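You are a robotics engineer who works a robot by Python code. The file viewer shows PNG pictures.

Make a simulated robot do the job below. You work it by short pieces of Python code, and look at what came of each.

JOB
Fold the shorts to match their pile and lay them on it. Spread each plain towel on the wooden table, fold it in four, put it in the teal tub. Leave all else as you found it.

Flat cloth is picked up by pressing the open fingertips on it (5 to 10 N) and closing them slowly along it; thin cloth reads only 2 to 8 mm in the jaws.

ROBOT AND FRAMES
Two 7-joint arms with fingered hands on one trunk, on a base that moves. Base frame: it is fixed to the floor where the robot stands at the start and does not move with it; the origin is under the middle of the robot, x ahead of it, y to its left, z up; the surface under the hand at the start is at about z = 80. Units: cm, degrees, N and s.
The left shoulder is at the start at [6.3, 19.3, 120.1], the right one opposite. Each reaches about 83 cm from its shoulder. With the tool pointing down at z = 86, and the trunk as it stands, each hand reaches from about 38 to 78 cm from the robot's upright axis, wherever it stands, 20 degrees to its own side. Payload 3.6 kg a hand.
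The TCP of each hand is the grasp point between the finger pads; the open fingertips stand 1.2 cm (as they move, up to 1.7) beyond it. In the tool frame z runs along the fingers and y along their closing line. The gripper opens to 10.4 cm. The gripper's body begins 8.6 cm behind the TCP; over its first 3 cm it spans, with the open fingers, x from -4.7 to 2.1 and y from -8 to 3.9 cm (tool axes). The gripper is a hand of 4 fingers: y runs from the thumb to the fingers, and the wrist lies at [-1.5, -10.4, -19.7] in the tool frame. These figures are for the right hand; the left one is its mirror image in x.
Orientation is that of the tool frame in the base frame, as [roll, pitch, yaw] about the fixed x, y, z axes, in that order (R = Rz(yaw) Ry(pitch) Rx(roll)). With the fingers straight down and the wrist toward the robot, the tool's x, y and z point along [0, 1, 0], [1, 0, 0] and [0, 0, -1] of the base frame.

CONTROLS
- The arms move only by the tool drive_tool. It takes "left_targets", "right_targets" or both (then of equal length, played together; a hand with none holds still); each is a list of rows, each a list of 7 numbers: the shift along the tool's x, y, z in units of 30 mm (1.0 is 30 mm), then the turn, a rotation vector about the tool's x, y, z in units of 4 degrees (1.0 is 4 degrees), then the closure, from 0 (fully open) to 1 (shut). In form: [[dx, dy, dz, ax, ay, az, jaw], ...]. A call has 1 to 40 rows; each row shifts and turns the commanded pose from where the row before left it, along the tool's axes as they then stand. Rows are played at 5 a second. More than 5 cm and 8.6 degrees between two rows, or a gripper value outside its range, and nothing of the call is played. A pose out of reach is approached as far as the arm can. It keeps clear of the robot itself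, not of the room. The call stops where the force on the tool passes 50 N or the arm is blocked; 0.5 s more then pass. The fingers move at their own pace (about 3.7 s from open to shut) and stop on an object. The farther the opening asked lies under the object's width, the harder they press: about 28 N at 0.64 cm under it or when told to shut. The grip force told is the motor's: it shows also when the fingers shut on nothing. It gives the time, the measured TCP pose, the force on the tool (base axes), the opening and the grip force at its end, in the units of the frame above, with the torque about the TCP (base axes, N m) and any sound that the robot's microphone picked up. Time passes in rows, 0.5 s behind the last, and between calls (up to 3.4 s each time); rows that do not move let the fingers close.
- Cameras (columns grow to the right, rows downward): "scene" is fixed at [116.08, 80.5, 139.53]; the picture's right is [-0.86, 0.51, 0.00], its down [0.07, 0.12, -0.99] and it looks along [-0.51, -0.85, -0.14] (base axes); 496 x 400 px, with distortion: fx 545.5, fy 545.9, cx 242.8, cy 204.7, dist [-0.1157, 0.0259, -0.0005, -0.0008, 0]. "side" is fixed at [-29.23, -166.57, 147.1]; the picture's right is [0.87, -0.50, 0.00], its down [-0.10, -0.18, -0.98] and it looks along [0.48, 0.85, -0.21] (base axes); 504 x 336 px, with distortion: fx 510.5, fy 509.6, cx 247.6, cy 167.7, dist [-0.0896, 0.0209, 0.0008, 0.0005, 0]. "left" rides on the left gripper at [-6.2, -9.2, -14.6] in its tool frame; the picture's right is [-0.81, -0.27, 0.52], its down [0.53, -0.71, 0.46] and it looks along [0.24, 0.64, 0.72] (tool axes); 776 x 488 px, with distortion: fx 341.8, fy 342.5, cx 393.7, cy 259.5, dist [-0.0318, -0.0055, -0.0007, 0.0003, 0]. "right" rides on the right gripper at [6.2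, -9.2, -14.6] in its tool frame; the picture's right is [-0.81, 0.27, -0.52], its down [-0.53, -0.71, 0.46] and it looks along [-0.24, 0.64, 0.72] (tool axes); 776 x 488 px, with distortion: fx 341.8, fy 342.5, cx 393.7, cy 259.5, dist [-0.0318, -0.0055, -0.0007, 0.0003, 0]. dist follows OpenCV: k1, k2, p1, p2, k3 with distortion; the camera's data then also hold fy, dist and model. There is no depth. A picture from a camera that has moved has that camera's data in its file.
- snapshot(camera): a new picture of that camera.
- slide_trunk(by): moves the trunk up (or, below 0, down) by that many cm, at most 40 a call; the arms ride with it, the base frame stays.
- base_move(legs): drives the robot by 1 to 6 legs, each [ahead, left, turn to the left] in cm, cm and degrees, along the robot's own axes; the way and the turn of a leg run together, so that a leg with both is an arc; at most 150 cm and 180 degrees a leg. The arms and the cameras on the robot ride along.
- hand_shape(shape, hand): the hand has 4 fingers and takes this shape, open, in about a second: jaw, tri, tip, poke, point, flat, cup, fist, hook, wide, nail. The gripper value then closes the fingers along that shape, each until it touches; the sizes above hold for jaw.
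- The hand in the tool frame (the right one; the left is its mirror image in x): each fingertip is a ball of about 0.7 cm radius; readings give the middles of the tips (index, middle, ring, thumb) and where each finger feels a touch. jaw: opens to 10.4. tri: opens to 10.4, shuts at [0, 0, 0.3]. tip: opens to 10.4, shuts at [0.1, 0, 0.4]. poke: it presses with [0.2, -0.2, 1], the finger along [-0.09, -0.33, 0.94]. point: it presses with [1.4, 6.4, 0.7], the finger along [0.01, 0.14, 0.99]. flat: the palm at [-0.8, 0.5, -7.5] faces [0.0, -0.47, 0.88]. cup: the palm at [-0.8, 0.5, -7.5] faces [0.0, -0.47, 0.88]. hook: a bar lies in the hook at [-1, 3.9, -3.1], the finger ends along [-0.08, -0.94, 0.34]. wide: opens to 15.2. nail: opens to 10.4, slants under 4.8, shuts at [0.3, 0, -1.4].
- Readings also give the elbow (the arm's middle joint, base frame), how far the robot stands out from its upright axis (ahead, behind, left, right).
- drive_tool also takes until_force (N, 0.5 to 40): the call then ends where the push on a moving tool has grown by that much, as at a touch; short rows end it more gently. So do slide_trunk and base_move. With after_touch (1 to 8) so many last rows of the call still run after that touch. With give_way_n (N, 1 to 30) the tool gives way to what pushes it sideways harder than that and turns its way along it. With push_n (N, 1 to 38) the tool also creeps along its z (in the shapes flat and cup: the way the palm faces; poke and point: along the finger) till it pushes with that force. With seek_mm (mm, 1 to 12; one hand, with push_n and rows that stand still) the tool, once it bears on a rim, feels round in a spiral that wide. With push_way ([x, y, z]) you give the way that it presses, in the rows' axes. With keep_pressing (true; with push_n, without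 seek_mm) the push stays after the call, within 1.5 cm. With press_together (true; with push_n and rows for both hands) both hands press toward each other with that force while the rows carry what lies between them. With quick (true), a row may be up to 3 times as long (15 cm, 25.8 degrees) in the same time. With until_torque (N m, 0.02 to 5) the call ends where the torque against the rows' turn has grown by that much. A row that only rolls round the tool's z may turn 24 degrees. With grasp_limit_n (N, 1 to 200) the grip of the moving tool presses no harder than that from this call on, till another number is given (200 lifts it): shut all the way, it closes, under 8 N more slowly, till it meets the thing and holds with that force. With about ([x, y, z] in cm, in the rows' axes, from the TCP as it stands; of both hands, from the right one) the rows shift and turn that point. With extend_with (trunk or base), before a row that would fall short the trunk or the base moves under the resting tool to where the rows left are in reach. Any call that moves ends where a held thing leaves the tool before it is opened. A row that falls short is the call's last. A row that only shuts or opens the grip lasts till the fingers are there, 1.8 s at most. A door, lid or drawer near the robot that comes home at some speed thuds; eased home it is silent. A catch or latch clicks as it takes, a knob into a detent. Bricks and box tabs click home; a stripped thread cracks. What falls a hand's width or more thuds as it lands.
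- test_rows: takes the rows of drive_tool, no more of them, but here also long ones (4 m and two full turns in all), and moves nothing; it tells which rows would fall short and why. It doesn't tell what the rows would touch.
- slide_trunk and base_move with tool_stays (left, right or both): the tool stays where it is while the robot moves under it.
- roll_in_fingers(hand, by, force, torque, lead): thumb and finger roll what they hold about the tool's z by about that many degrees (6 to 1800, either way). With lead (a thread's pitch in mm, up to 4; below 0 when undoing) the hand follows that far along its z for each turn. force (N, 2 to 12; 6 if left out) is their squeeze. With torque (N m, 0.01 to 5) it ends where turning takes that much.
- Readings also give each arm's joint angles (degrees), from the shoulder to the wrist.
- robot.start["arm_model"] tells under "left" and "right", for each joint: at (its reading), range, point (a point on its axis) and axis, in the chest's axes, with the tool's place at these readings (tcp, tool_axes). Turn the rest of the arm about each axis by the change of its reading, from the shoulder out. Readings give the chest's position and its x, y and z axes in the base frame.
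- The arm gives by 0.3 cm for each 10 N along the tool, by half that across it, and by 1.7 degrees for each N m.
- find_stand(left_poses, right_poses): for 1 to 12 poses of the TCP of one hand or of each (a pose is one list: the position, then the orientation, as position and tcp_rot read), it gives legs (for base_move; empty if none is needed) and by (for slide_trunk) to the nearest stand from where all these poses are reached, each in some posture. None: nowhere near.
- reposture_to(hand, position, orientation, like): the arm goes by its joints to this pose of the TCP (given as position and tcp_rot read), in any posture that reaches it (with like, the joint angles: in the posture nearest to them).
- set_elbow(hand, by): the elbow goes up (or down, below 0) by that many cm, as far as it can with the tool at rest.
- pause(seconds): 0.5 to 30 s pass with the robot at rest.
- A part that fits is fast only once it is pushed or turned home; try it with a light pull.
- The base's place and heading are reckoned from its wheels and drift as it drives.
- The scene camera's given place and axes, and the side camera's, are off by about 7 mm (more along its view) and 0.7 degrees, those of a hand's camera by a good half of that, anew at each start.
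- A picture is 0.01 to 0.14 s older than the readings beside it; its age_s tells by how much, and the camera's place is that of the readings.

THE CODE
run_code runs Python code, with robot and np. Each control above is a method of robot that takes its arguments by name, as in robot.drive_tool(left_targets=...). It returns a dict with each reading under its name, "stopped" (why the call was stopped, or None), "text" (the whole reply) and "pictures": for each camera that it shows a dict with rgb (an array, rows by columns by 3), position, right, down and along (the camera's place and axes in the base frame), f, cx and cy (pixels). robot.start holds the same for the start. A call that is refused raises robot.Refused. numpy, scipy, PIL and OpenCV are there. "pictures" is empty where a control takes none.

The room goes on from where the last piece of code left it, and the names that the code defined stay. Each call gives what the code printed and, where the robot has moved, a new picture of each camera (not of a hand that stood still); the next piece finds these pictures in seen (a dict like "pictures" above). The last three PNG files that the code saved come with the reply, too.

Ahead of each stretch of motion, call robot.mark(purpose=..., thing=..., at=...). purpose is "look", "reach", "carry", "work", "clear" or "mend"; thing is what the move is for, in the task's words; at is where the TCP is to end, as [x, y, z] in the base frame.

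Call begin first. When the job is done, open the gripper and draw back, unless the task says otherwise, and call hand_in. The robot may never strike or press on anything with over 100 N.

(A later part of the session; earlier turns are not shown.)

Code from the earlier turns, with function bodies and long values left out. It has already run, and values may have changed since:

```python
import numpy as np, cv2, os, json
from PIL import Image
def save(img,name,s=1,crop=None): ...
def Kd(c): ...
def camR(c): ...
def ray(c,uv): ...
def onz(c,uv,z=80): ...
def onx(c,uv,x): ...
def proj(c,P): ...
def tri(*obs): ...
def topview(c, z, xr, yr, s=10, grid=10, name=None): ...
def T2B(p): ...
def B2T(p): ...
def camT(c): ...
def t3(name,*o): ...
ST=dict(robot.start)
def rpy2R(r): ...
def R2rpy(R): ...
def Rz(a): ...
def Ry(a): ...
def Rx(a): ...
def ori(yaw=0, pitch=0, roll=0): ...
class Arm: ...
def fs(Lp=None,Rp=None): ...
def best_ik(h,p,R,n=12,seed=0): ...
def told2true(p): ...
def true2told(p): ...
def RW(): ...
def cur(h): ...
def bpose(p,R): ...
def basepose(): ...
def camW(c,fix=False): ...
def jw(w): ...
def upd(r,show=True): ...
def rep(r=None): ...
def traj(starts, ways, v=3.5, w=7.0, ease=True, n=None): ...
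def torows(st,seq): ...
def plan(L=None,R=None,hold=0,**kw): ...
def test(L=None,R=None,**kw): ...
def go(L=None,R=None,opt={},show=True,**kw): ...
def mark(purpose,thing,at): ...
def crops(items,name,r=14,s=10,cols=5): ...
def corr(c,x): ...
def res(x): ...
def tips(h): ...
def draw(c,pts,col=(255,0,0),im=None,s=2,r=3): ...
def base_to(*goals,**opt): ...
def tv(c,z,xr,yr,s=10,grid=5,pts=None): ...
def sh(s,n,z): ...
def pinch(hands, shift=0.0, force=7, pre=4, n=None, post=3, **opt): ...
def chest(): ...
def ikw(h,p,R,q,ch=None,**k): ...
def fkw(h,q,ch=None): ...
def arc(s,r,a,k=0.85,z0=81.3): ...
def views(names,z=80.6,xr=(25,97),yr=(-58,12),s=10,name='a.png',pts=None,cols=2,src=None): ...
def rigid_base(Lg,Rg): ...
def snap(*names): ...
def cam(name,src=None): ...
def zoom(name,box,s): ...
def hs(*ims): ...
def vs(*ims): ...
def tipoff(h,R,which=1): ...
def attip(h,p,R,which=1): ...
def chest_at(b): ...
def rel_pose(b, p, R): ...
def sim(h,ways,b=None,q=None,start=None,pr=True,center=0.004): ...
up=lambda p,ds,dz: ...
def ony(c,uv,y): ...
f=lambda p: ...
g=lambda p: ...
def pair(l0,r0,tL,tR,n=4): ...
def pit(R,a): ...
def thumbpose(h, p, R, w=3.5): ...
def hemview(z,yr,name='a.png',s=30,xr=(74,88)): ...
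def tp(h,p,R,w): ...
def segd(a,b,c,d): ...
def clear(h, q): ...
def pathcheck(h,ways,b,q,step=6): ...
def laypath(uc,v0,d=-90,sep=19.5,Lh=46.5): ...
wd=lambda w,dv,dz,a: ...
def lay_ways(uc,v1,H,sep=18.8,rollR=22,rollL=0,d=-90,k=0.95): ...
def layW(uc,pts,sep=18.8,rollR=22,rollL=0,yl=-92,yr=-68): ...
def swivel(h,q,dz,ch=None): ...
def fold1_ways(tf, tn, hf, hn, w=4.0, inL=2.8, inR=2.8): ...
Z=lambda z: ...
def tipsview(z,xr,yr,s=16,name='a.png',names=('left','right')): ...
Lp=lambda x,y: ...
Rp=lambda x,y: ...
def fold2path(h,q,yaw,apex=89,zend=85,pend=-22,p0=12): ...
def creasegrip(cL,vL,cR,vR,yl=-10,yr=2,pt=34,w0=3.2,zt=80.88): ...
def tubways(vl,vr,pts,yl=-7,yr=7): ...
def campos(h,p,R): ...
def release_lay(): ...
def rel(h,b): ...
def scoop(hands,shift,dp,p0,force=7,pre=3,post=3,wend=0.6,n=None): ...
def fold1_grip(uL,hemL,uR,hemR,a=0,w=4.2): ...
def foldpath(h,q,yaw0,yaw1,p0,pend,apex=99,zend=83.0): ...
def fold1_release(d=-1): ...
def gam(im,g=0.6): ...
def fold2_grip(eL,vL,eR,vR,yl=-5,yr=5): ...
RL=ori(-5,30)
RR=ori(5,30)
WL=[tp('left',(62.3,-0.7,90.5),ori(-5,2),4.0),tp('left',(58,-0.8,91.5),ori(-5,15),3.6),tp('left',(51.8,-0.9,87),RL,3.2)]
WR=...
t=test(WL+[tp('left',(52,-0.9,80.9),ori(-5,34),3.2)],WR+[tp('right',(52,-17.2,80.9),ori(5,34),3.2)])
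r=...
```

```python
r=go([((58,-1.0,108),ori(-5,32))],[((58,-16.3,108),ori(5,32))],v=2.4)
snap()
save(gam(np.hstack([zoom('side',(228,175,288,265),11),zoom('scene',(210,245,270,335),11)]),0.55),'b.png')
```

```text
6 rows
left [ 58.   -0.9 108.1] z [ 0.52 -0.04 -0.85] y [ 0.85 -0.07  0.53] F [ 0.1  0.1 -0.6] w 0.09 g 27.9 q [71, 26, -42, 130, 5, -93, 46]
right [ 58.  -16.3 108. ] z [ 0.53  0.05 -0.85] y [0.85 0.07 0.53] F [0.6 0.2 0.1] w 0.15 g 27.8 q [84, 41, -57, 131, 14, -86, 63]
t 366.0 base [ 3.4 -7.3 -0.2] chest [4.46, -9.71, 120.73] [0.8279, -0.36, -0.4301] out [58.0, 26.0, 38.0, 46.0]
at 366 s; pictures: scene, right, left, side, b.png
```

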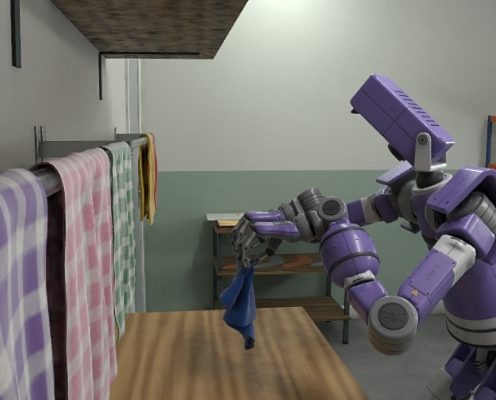

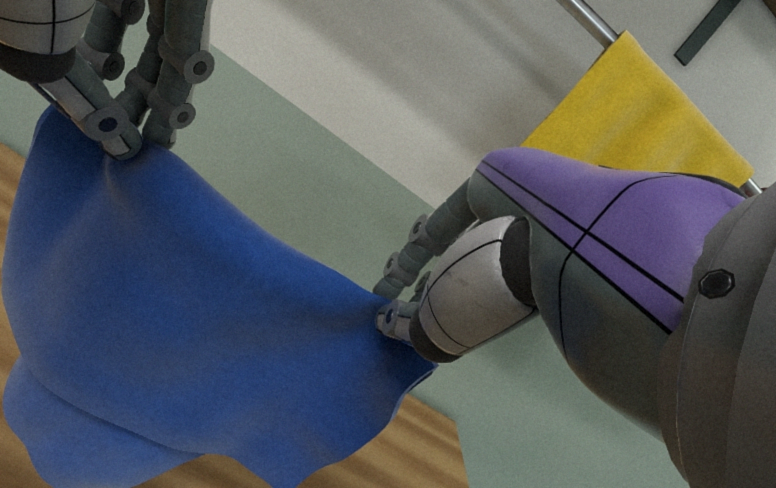

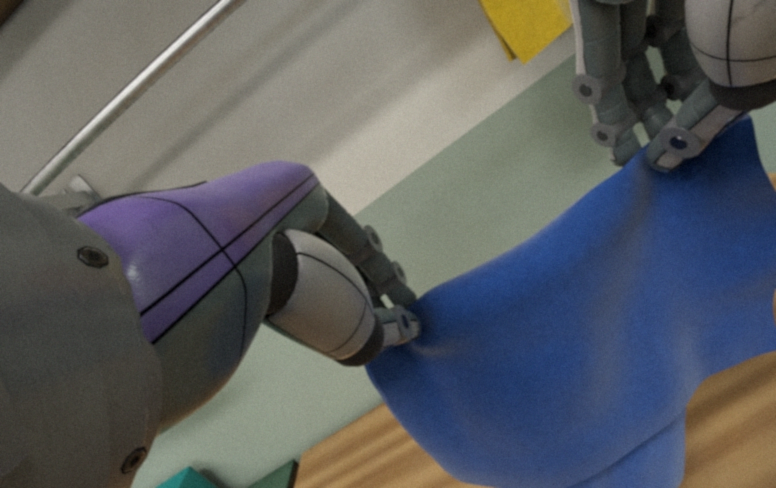

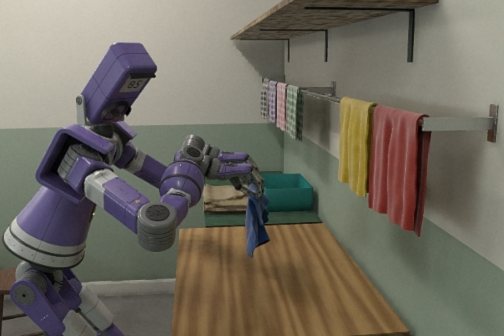

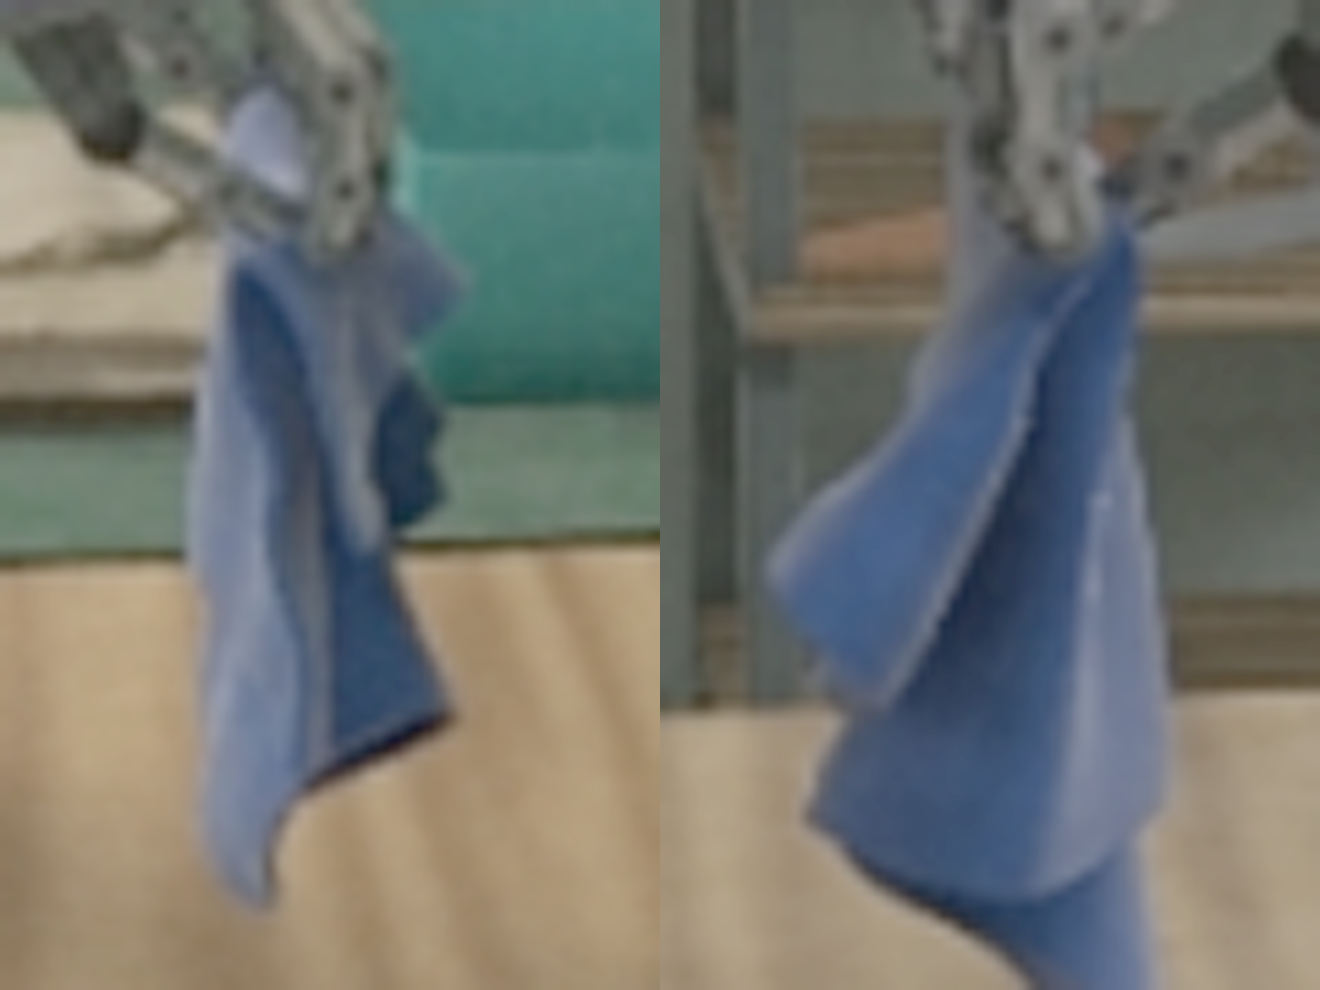

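```python
pts=[((62,6.5,103),30),((61.5,5.5,98),28),((59,3.5,93.5),22),((53,1.0,88),15),((47,-1.0,83.6),12)]
WL=[(p,ori(-5,a)) for p,a in pts]; WR=[((p[0],p[1]-15.4,p[2]),ori(5,a)) for p,a in pts]
t=test(WL,WR,v=2)
if 'every row' in t['text']:
    mark('mend','blue towel',(47,-1,83.6))
    r=go(WL,WR,v=2)
    snap()
    views(['left','right','side','scene'],z=81,xr=(36,76),yr=(-27,20),s=14,pts=np.vstack([tips('left'),tips('right')]))
```

```text
20 rows: every row is in reach
left fingertips at the last pose, as now bent (base frame): [[43.6, -20.7, 83.3], [44.2, -19.0, 83.4], [44.4, -17.2, 83.6], [42.3, -19.6, 83.2]]
right fingertips at the last pose, as now bent (base frame): [[38.3, -33.3, 83.3], [37.3, -35.2, 83.3], [36.2, -36.3, 83.6], [36.5, -33.4, 83.4]]
20 rows
left [47.1 -1.  83.6] z [ 0.21 -0.02 -0.98] y [ 0.97 -0.08  0.21] F [0.5 0.4 0.2] w 0.0 g 27.3 q [40, 30, -50, 128, -8, -81, 54]
right [ 47.  -16.4  83.6] z [ 0.21  0.02 -0.98] y [0.97 0.09 0.21] F [0.3 0.  0.1] w 0.1 g 28.2 q [60, 45, -72, 129, -1, -79, 74]
t 371.3 base [ 3.4 -7.3 -0.2] chest [4.48, -9.71, 120.69] [0.8277, -0.3599, -0.4307] out [48.0, 26.0, 41.0, 46.0]
at 372 s; pictures: scene, right, left, side, a.png
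```

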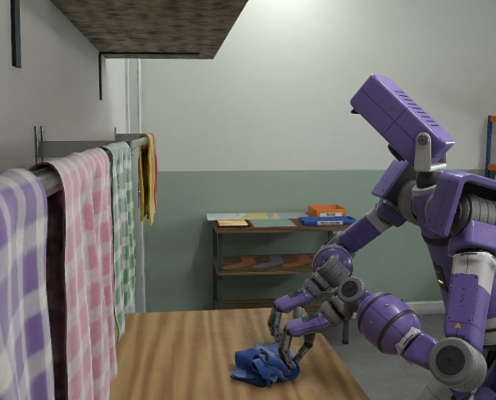

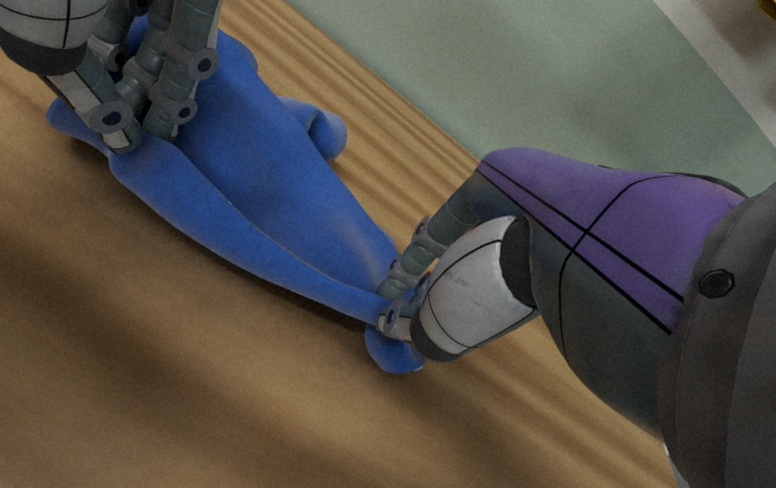

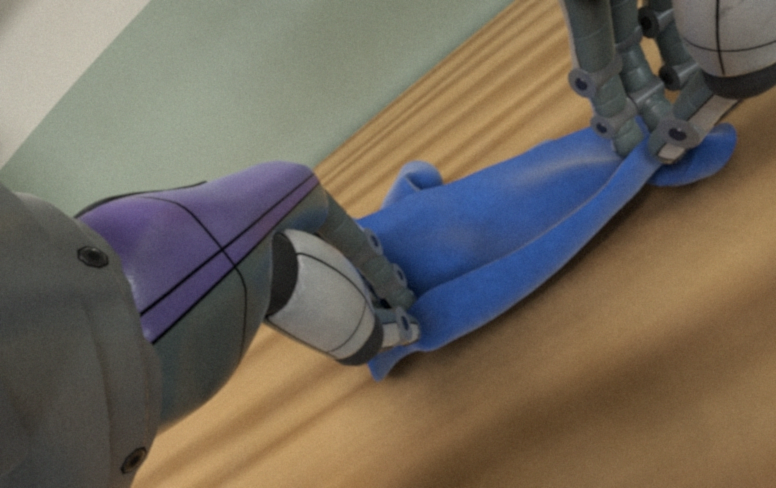

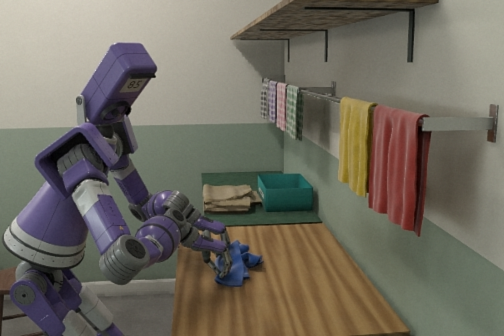

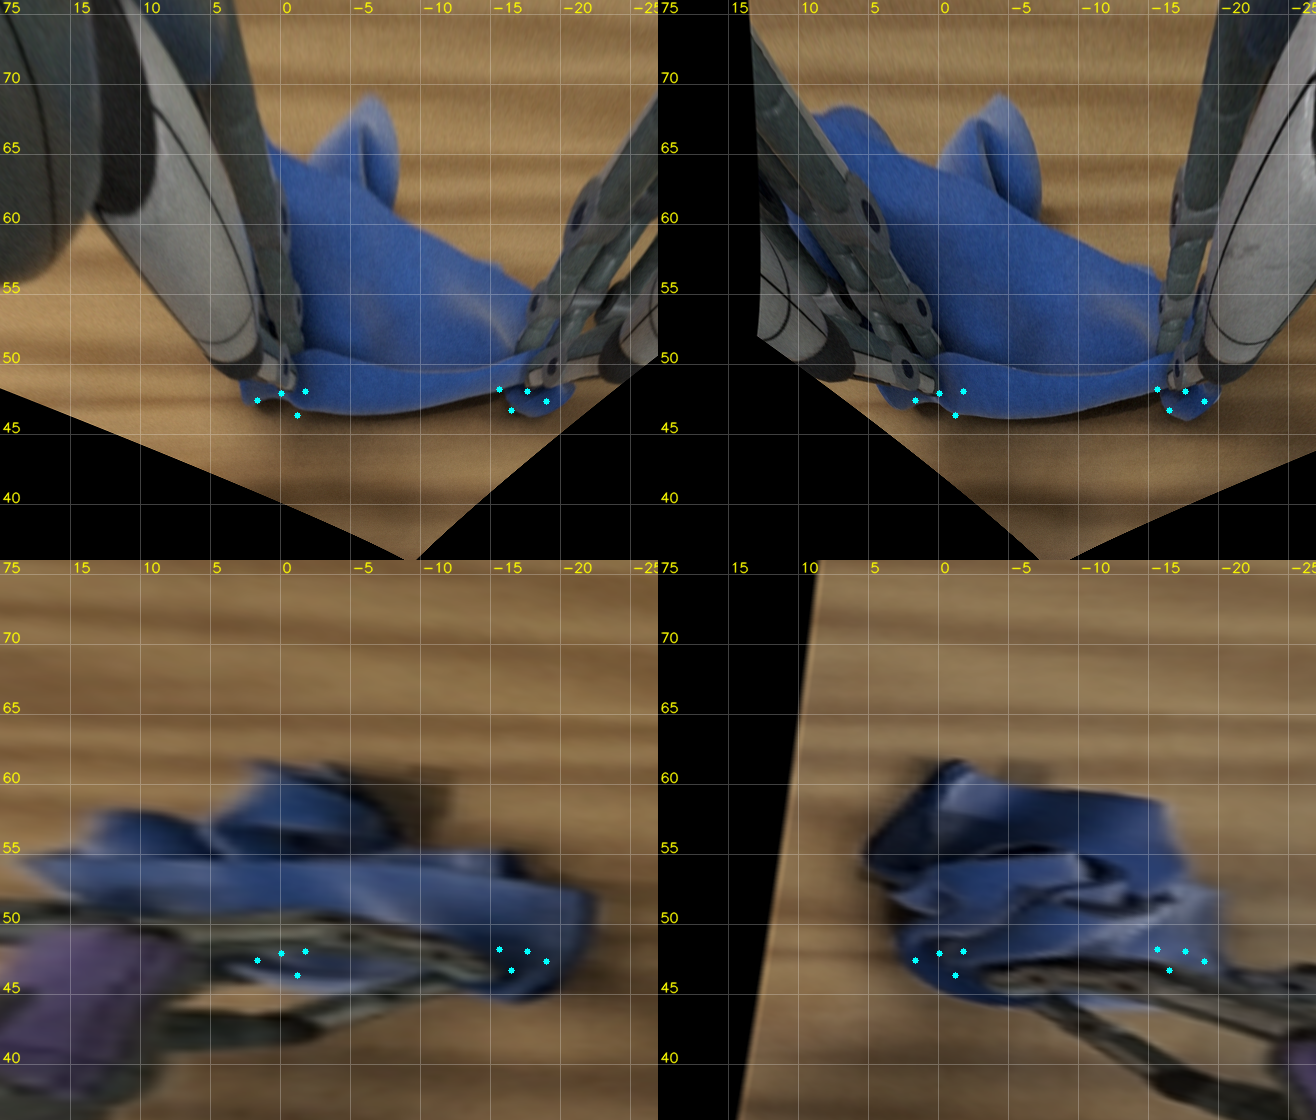

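```python
WL=[((47,-1,84),None,jw(1.5)),((46.5,-1,86.5),None,jw(3.2)),((50,1,95),ori(-10,-5),jw(4))]
WR=[((47,-16.4,84),None,jw(1.5)),((46.5,-16.4,86.5),None,jw(3.2)),((50,-19,95),ori(10,-5),jw(4))]
r=go(WL[:2],WR[:2],n=5,ease=False,show=False)
r=go(WL[2:],WR[2:],v=3)
snap()
save(gam(np.hstack([zoom('left',(330,120,776,488),2),zoom('right',(0,120,446,488),2)]),0.6),'b.png')
save(gam(np.hstack([zoom('side',(205,230,275,295),10),zoom('scene',(222,330,312,395),10)]),0.55),'c.png')
```

```text
5 rows
left [50.1  1.  95. ] z [-0.09  0.02 -1.  ] y [ 0.98 -0.18 -0.09] F [ 0.3  0.1 -0.2] w 3.83 g 0.0 q [63, 25, -36, 124, 29, -108, 40]
right [ 50. -19.  95.] z [-0.08 -0.01 -1.  ] y [ 0.98  0.18 -0.08] F [0.2 0.2 0.1] w 3.89 g 0.1 q [81, 46, -59, 126, 46, -90, 56]
t 374.5 base [ 3.4 -7.3 -0.2] chest [4.46, -9.7, 120.74] [0.828, -0.36, -0.43] out [53.0, 26.0, 38.0, 47.0]
at 374 s; pictures: scene, right, left, side, b.png, c.png
```

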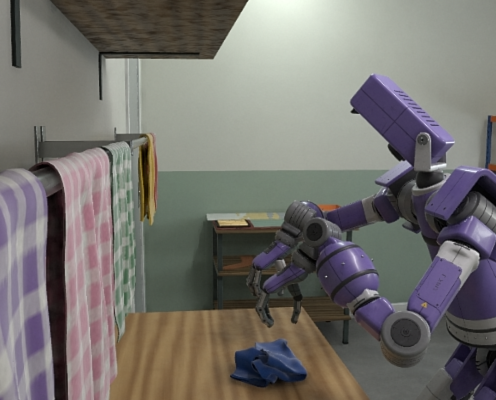

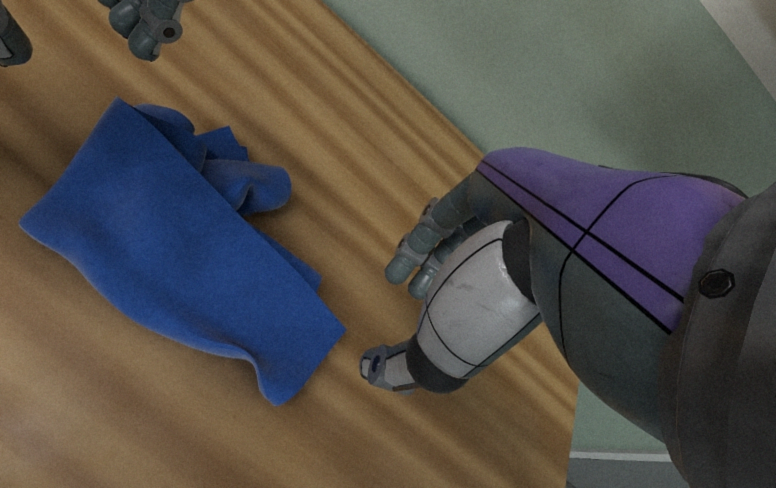

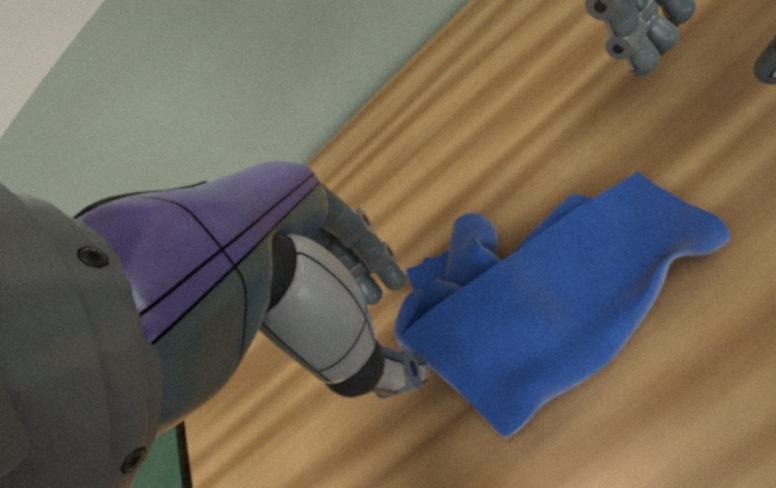

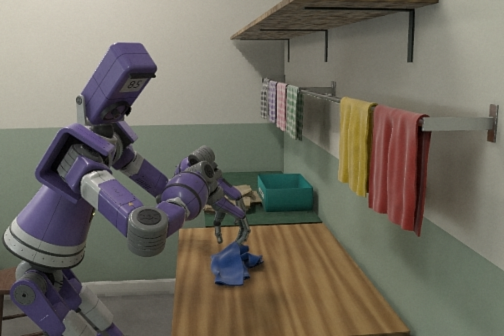

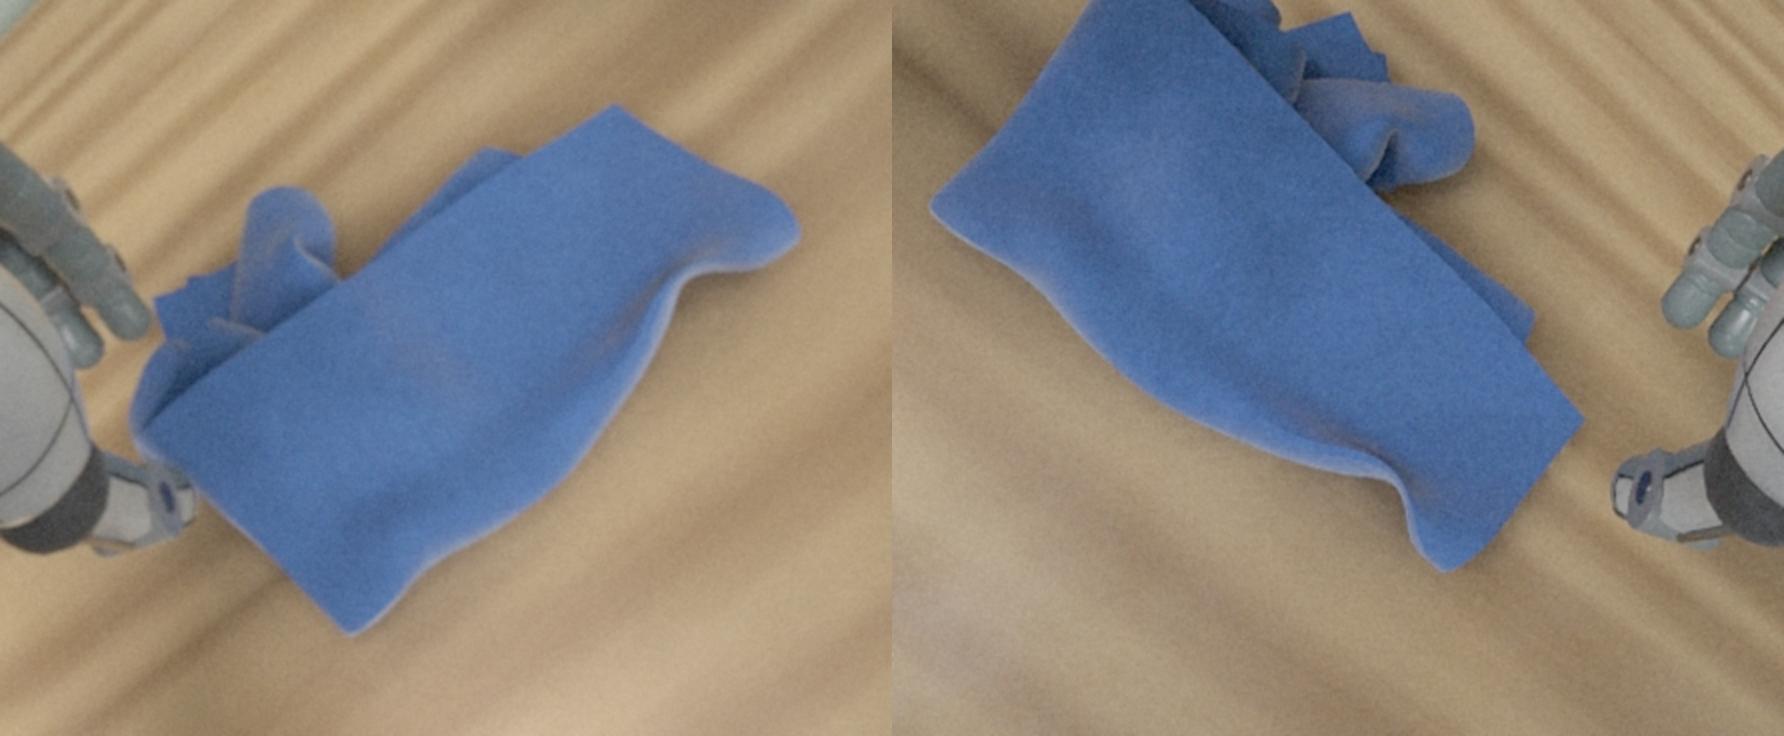

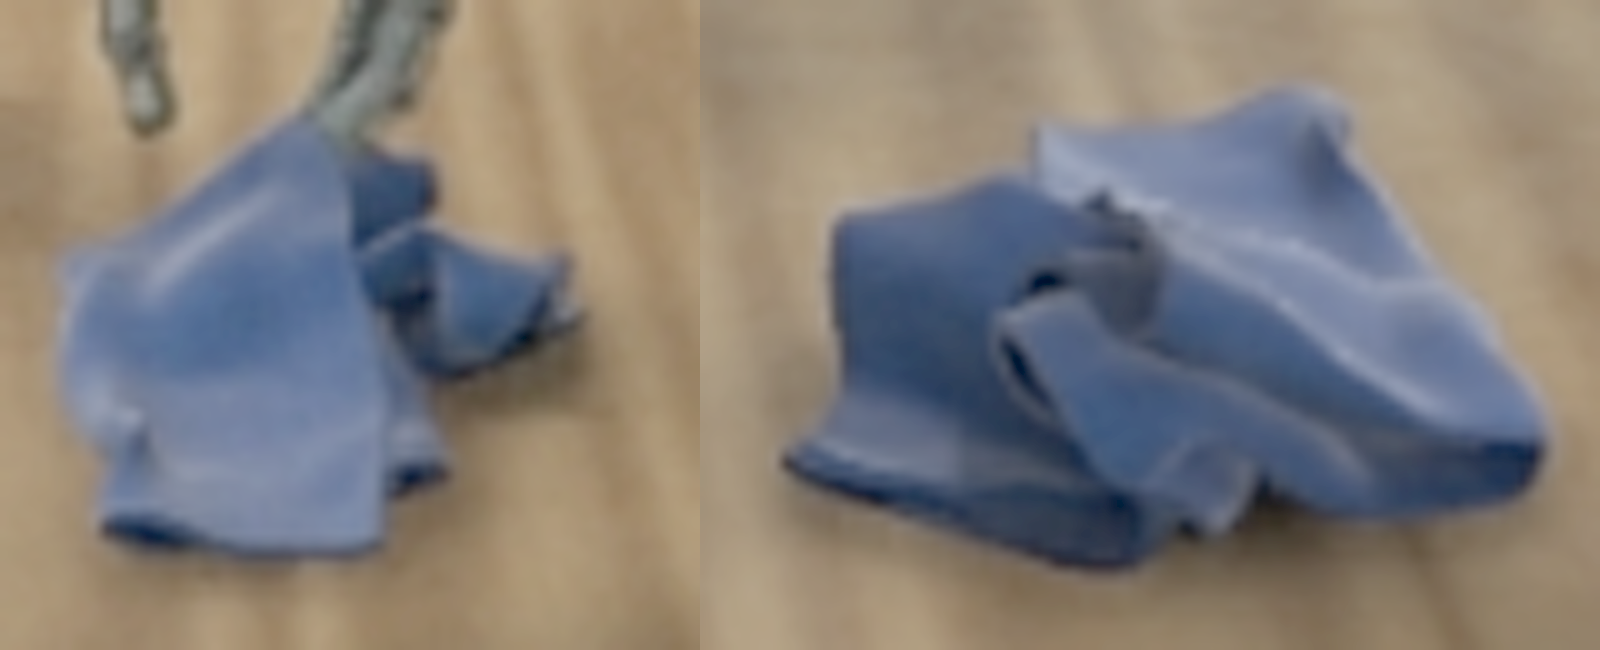

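```python
cl,cr=cam('left'),cam('right')
print('A',tri((cl,(637,172)),(cr,(346,330))))
print('B?',tri((cl,(573,194)),(cr,(321,278))),tri((cl,(591,197)),(cr,(317,290))))
print('crease',tri((cl,(730,236)),(cr,(279,405))))
views(['left','right'],z=80.8,xr=(38,68),yr=(-27,8),s=22)
im=np.array(Image.open('a.png')); save(gam(im,0.65),'a.png')
```

```text
A (array([ 54.2, -19.8,  81.2]), [0.1, 0.1])
B? (array([ 56.3, -15. ,  81.8]), [0.09, 0.09]) (array([ 54.7, -15.4,  82.4]), [0.03, 0.03])
crease (array([ 45.8, -18.8,  82. ]), [0.09, 0.09])
at 374 s; pictures: a.png
```

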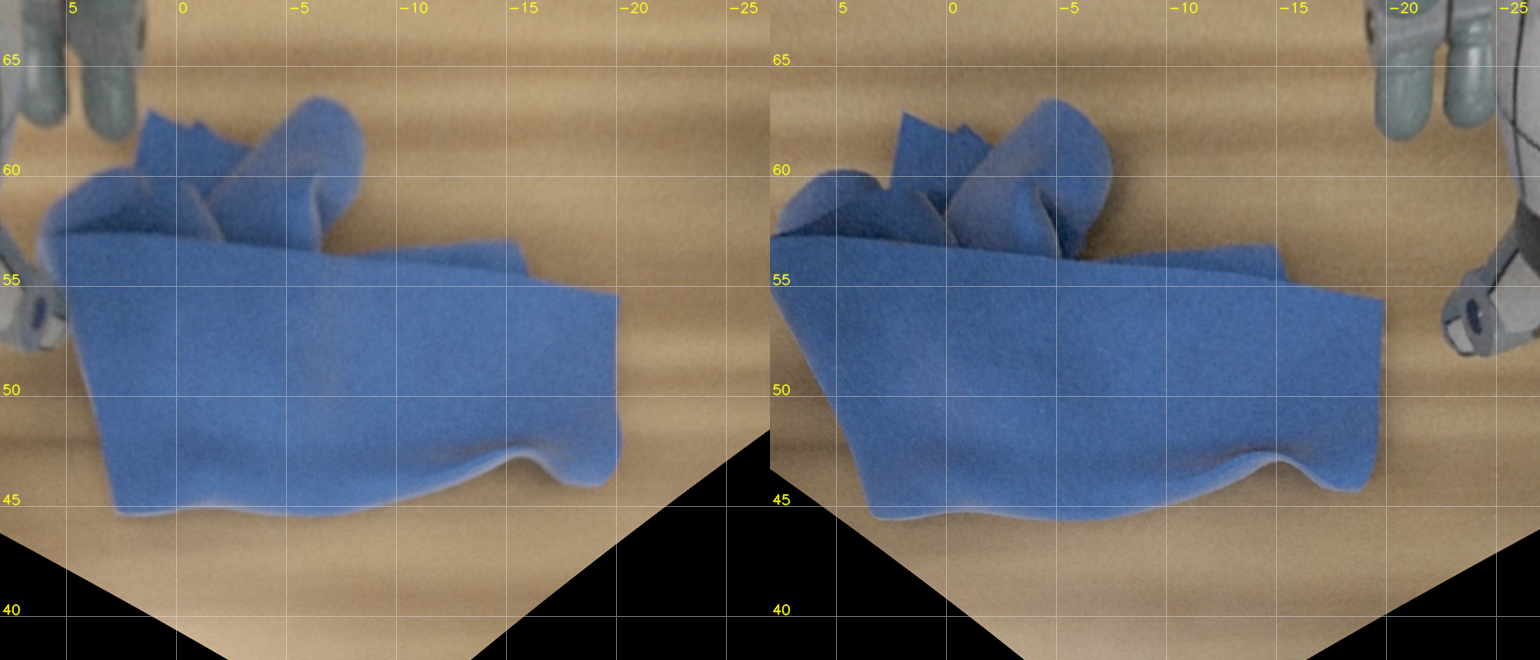

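```python
RL=ori(-90,-9)
WL=[((52,-8,94),ori(-50,-8),jw(3.6)),((51.3,-18.4,87),RL,jw(3.2)),((51.3,-18.4,83.5),RL,jw(3.2))]
WR=[((42,-27,94),ori(45,-3),jw(4.2)),((37,-27,92),ori(80,0),jw(4.2)),((37,-27,91),ori(88,0),jw(4.2))]
t=test(WL+[((51.3,-18.4,81.6),RL)],WR+[WR[-1]],v=3.5,w=8)
if 'every row' in t['text']:
    mark('mend','blue towel',(51.3,-18.4,81.6))
    r=go(WL,WR,v=3.5,w=8)
    snap('left','right')
    tipsview(81.2,(38,68),(-27,0),s=22)
    print(tips('left').round(1))
```

```text
14 rows: every row is in reach
left fingertips at the last pose, as now bent (base frame): [[38.4, -39.3, 80.8], [39.9, -40.0, 80.8], [41.4, -40.8, 81.2], [41.0, -34.7, 81.8]]
right fingertips at the last pose, as now bent (base frame): [[24.0, -36.7, 90.6], [25.6, -37.4, 90.6], [27.1, -38.1, 91.0], [22.2, -41.8, 90.7]]
13 rows
left [ 51.3 -18.4  83.5] z [ 0.    0.16 -0.99] y [-0.   -0.99 -0.16] F [ 0.4  0.5 -0.5] w 3.2 g 0.0 q [74, 2, -55, 75, 56, -80, -36]
right [ 37.  -26.9  91. ] z [-0. -0. -1.] y [ 0.04  1.   -0.  ] F [-0.1 -0.1 -0.1] w 4.06 g 0.0 q [65, 78, -54, 128, 101, -58, -50]
t 377.4 base [ 3.4 -7.3 -0.2] chest [4.46, -9.71, 120.74] [0.828, -0.36, -0.43] out [54.0, 26.0, 26.0, 56.0]
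[[ 50.7 -20.7  82.8]
 [ 52.5 -20.7  82.8]
 [ 54.  -20.8  83.2]
 [ 51.3 -16.   83.6]]
at 377 s; pictures: scene, right, left, side, a.png
```

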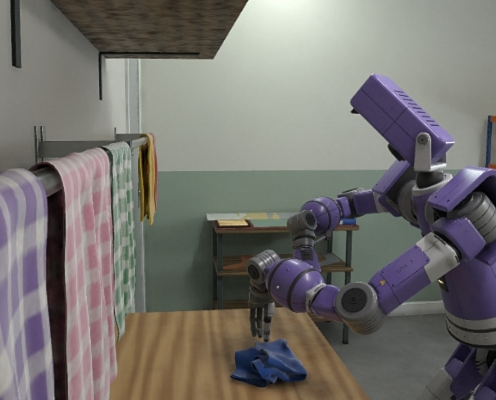

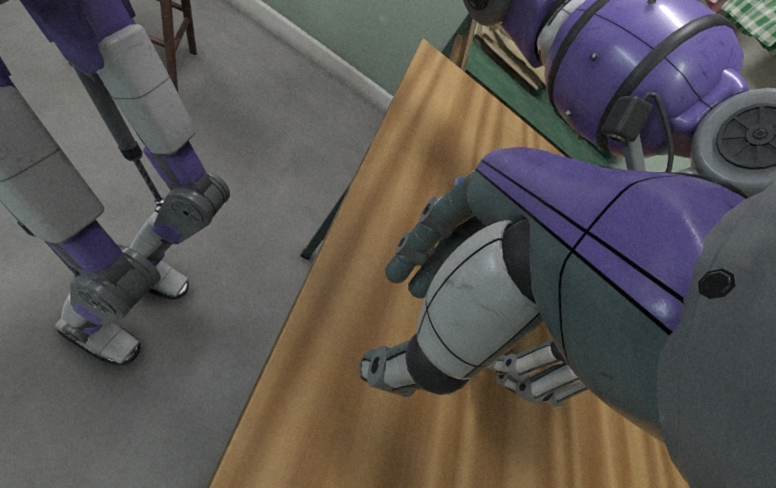

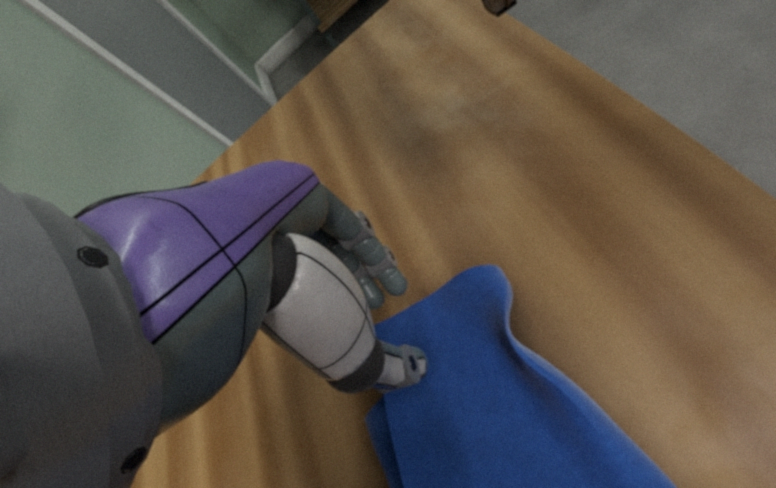

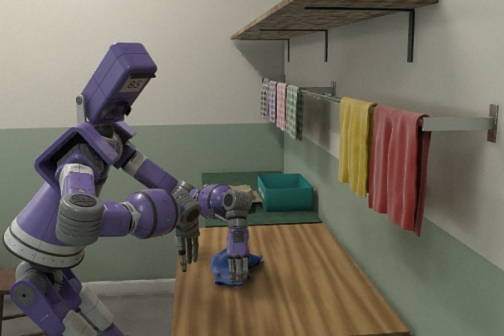

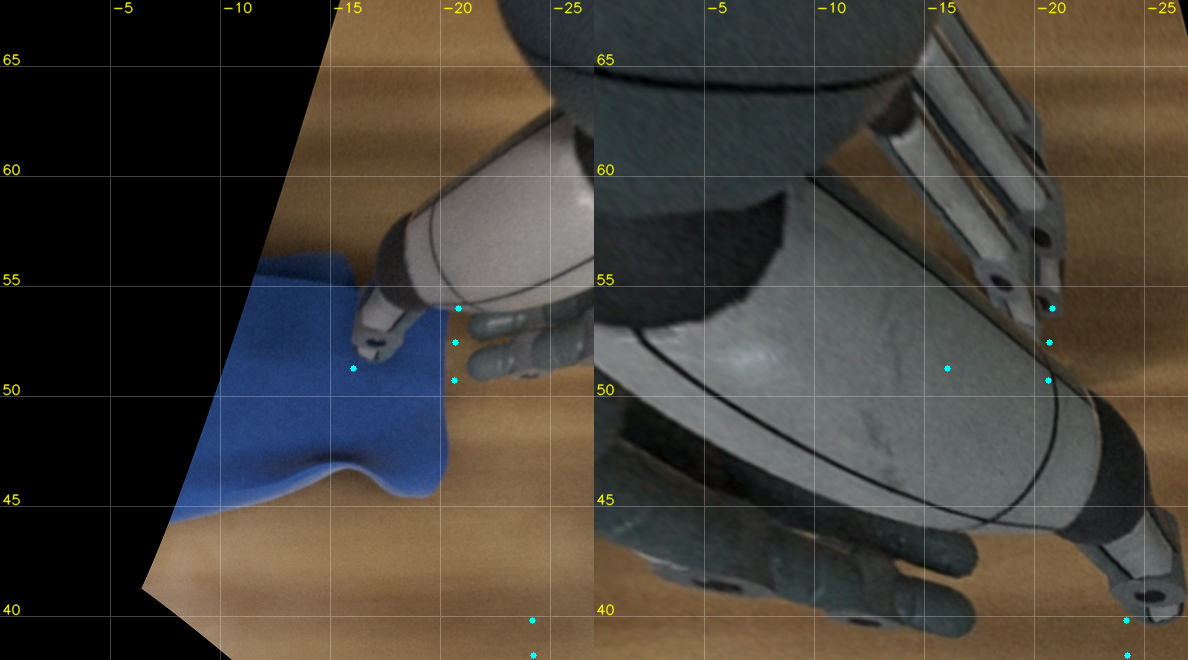

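```python
r=go([((51.3,-18.9,81.7),RL)],n=3,ease=False,show=False)
r=scoop(['left'],-1.4,-4,-9,force=5)
print(tips('left').round(1))
snap('left'); save(gam(zoom('left',(300,220,560,440),4)),'b.png')
if ST['left_width']>0.15:
    WL=[((51,-17,90),ori(-90,-8)),((49,-15,108),ori(-90,0))]
    t=test(WL,v=3)
    if 'every row' in t['text']:
        r=go(WL,v=3)
        snap()
        save(gam(np.hstack([zoom('side',(190,170,290,300),6),zoom('scene',(215,240,335,370+0),6)]),0.6),'c.png')
```

```text
left [ 51.3 -17.5  81.2] z [ 0.    0.22 -0.97] y [ 0.   -0.97 -0.22] F [-1.2  0.9  5.3] w 0.44 g 27.7 q [74, 2, -57, 72, 54, -80, -36]
right [ 36.9 -26.9  91. ] z [-0. -0. -1.] y [ 0.04  1.   -0.  ] F [ 0.3  0.  -0.1] w 4.06 g 0.0 q [65, 78, -54, 128, 101, -58, -50]
t 381.7 base [ 3.4 -7.3 -0.2] chest [4.42, -9.67, 120.74] [0.8281, -0.3601, -0.4295] out [54.0, 26.0, 26.0, 56.0]
  > left_touch: [[-0.42, 0.9, 1.06], -, -, -]
[[ 50.5 -18.2  80.8]
 [ 52.6 -18.4  80.7]
 [ 53.9 -17.9  81.1]
 [ 51.7 -17.2  81.3]]
11 rows: every row is in reach
left fingertips at the last pose, as now bent (base frame): [[38.2, -33.5, 107.4], [40.0, -34.5, 107.4], [41.7, -34.5, 107.7], [39.7, -32.9, 107.7]]
11 rows
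left [ 49.1 -14.9 107.7] z [-0. -0. -1.] y [-0. -1.  0.] F [ 0.2  0.4 -0.3] w 0.02 g 28.2 q [95, 12, -48, 96, 82, -92, -17]
right [ 37.  -26.9  91. ] z [-0. -0. -1.] y [ 0.04  1.   -0.  ] F [ 0.1 -0.3  0.1] w 4.06 g 0.1 q [65, 78, -54, 128, 101, -58, -50]
t 384.4 base [ 3.4 -7.3 -0.2] chest [4.47, -9.71, 120.72] [0.8278, -0.3599, -0.4303] out [52.0, 26.0, 31.0, 56.0]
at 385 s; pictures: scene, left, side, b.png, c.png
```

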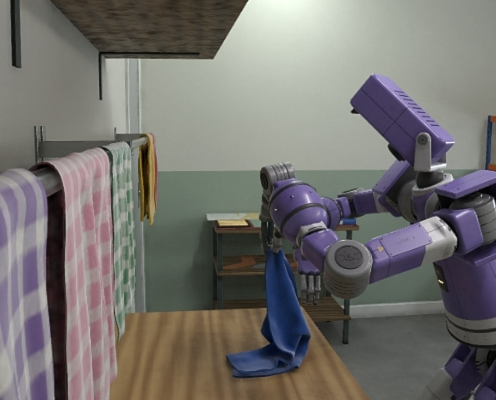

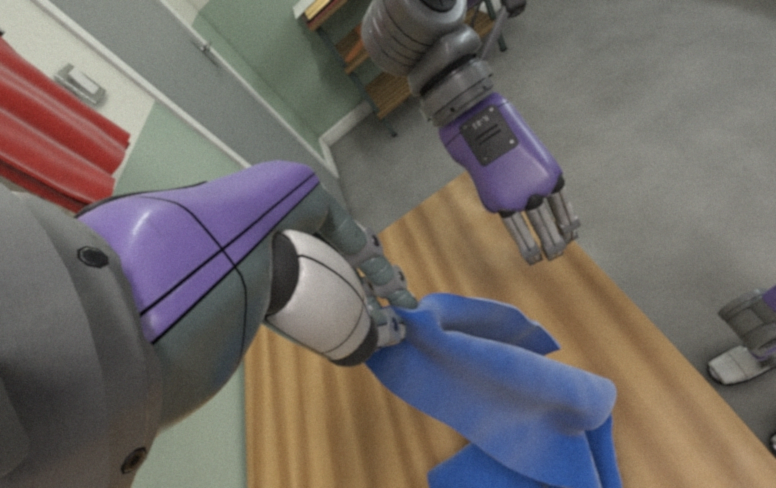

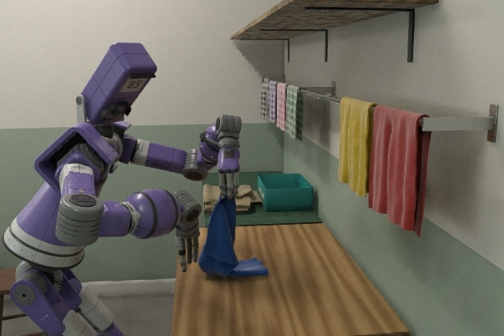

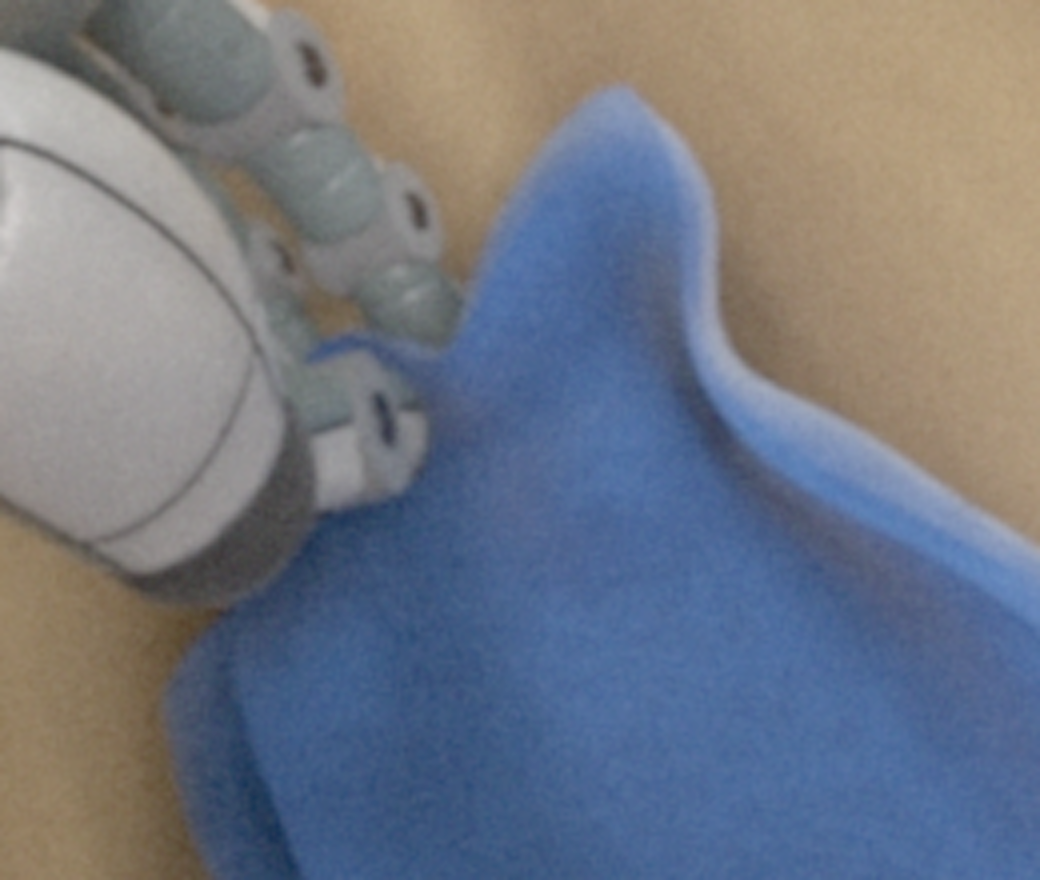

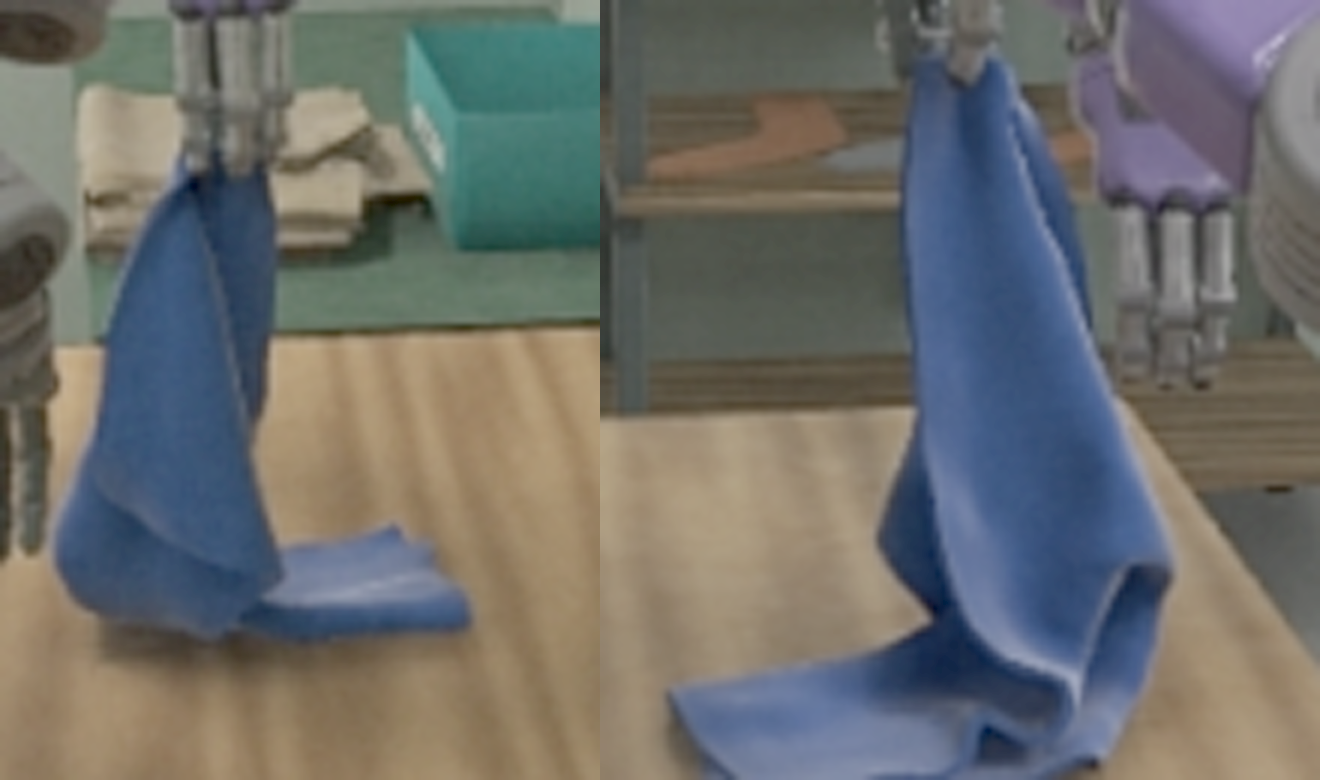

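```python
WL=[((42.5,-18,105.5),ori(-90,0)),((43.5,-18,102),ori(-88,0)),((50,-16.5,96),ori(-85,0)),((59,-14.5,88),ori(-80,0))]
WR=[((37,-31,91),ori(90,0))]*4
t=test(WL,WR,v=2)
if 'every row' in t['text']:
    r=go(WL,WR,v=2)
    snap()
    save(gam(np.hstack([zoom('side',(185,220,285,300),7),zoom('scene',(215,310,335,390),7)]),0.6),'c.png')
    views(['left','right','side','scene'],z=80.8,xr=(32,72),yr=(-34,10),s=14)
```

```text
18 rows: every row is in reach
left fingertips at the last pose, as now bent (base frame): [[47.7, -37.0, 87.6], [49.5, -37.6, 87.6], [51.2, -37.2, 88.0], [48.9, -36.3, 87.9]]
right fingertips at the last pose, as now bent (base frame): [[22.3, -40.2, 90.6], [23.9, -40.9, 90.6], [25.5, -41.6, 91.0], [20.8, -45.7, 90.7]]
18 rows
left [ 59.  -14.4  87.9] z [-0.  0. -1.] y [ 0.17 -0.98 -0.  ] F [ 0.1  0.3 -0.2] w 0.02 g 28.1 q [84, 10, -58, 68, 72, -69, -36]
right [ 37. -31.  91.] z [-0.  0. -1.] y [ 0.  1. -0.] F [-0.2  0.   0.1] w 4.06 g 0.0 q [64, 82, -53, 123, 110, -60, -62]
t 391.0 base [ 3.4 -7.3 -0.2] chest [4.45, -9.7, 120.81] [0.8284, -0.3602, -0.429] out [61.0, 26.0, 30.0, 57.0]
at 391 s; pictures: scene, right, left, side, c.png, a.png
```

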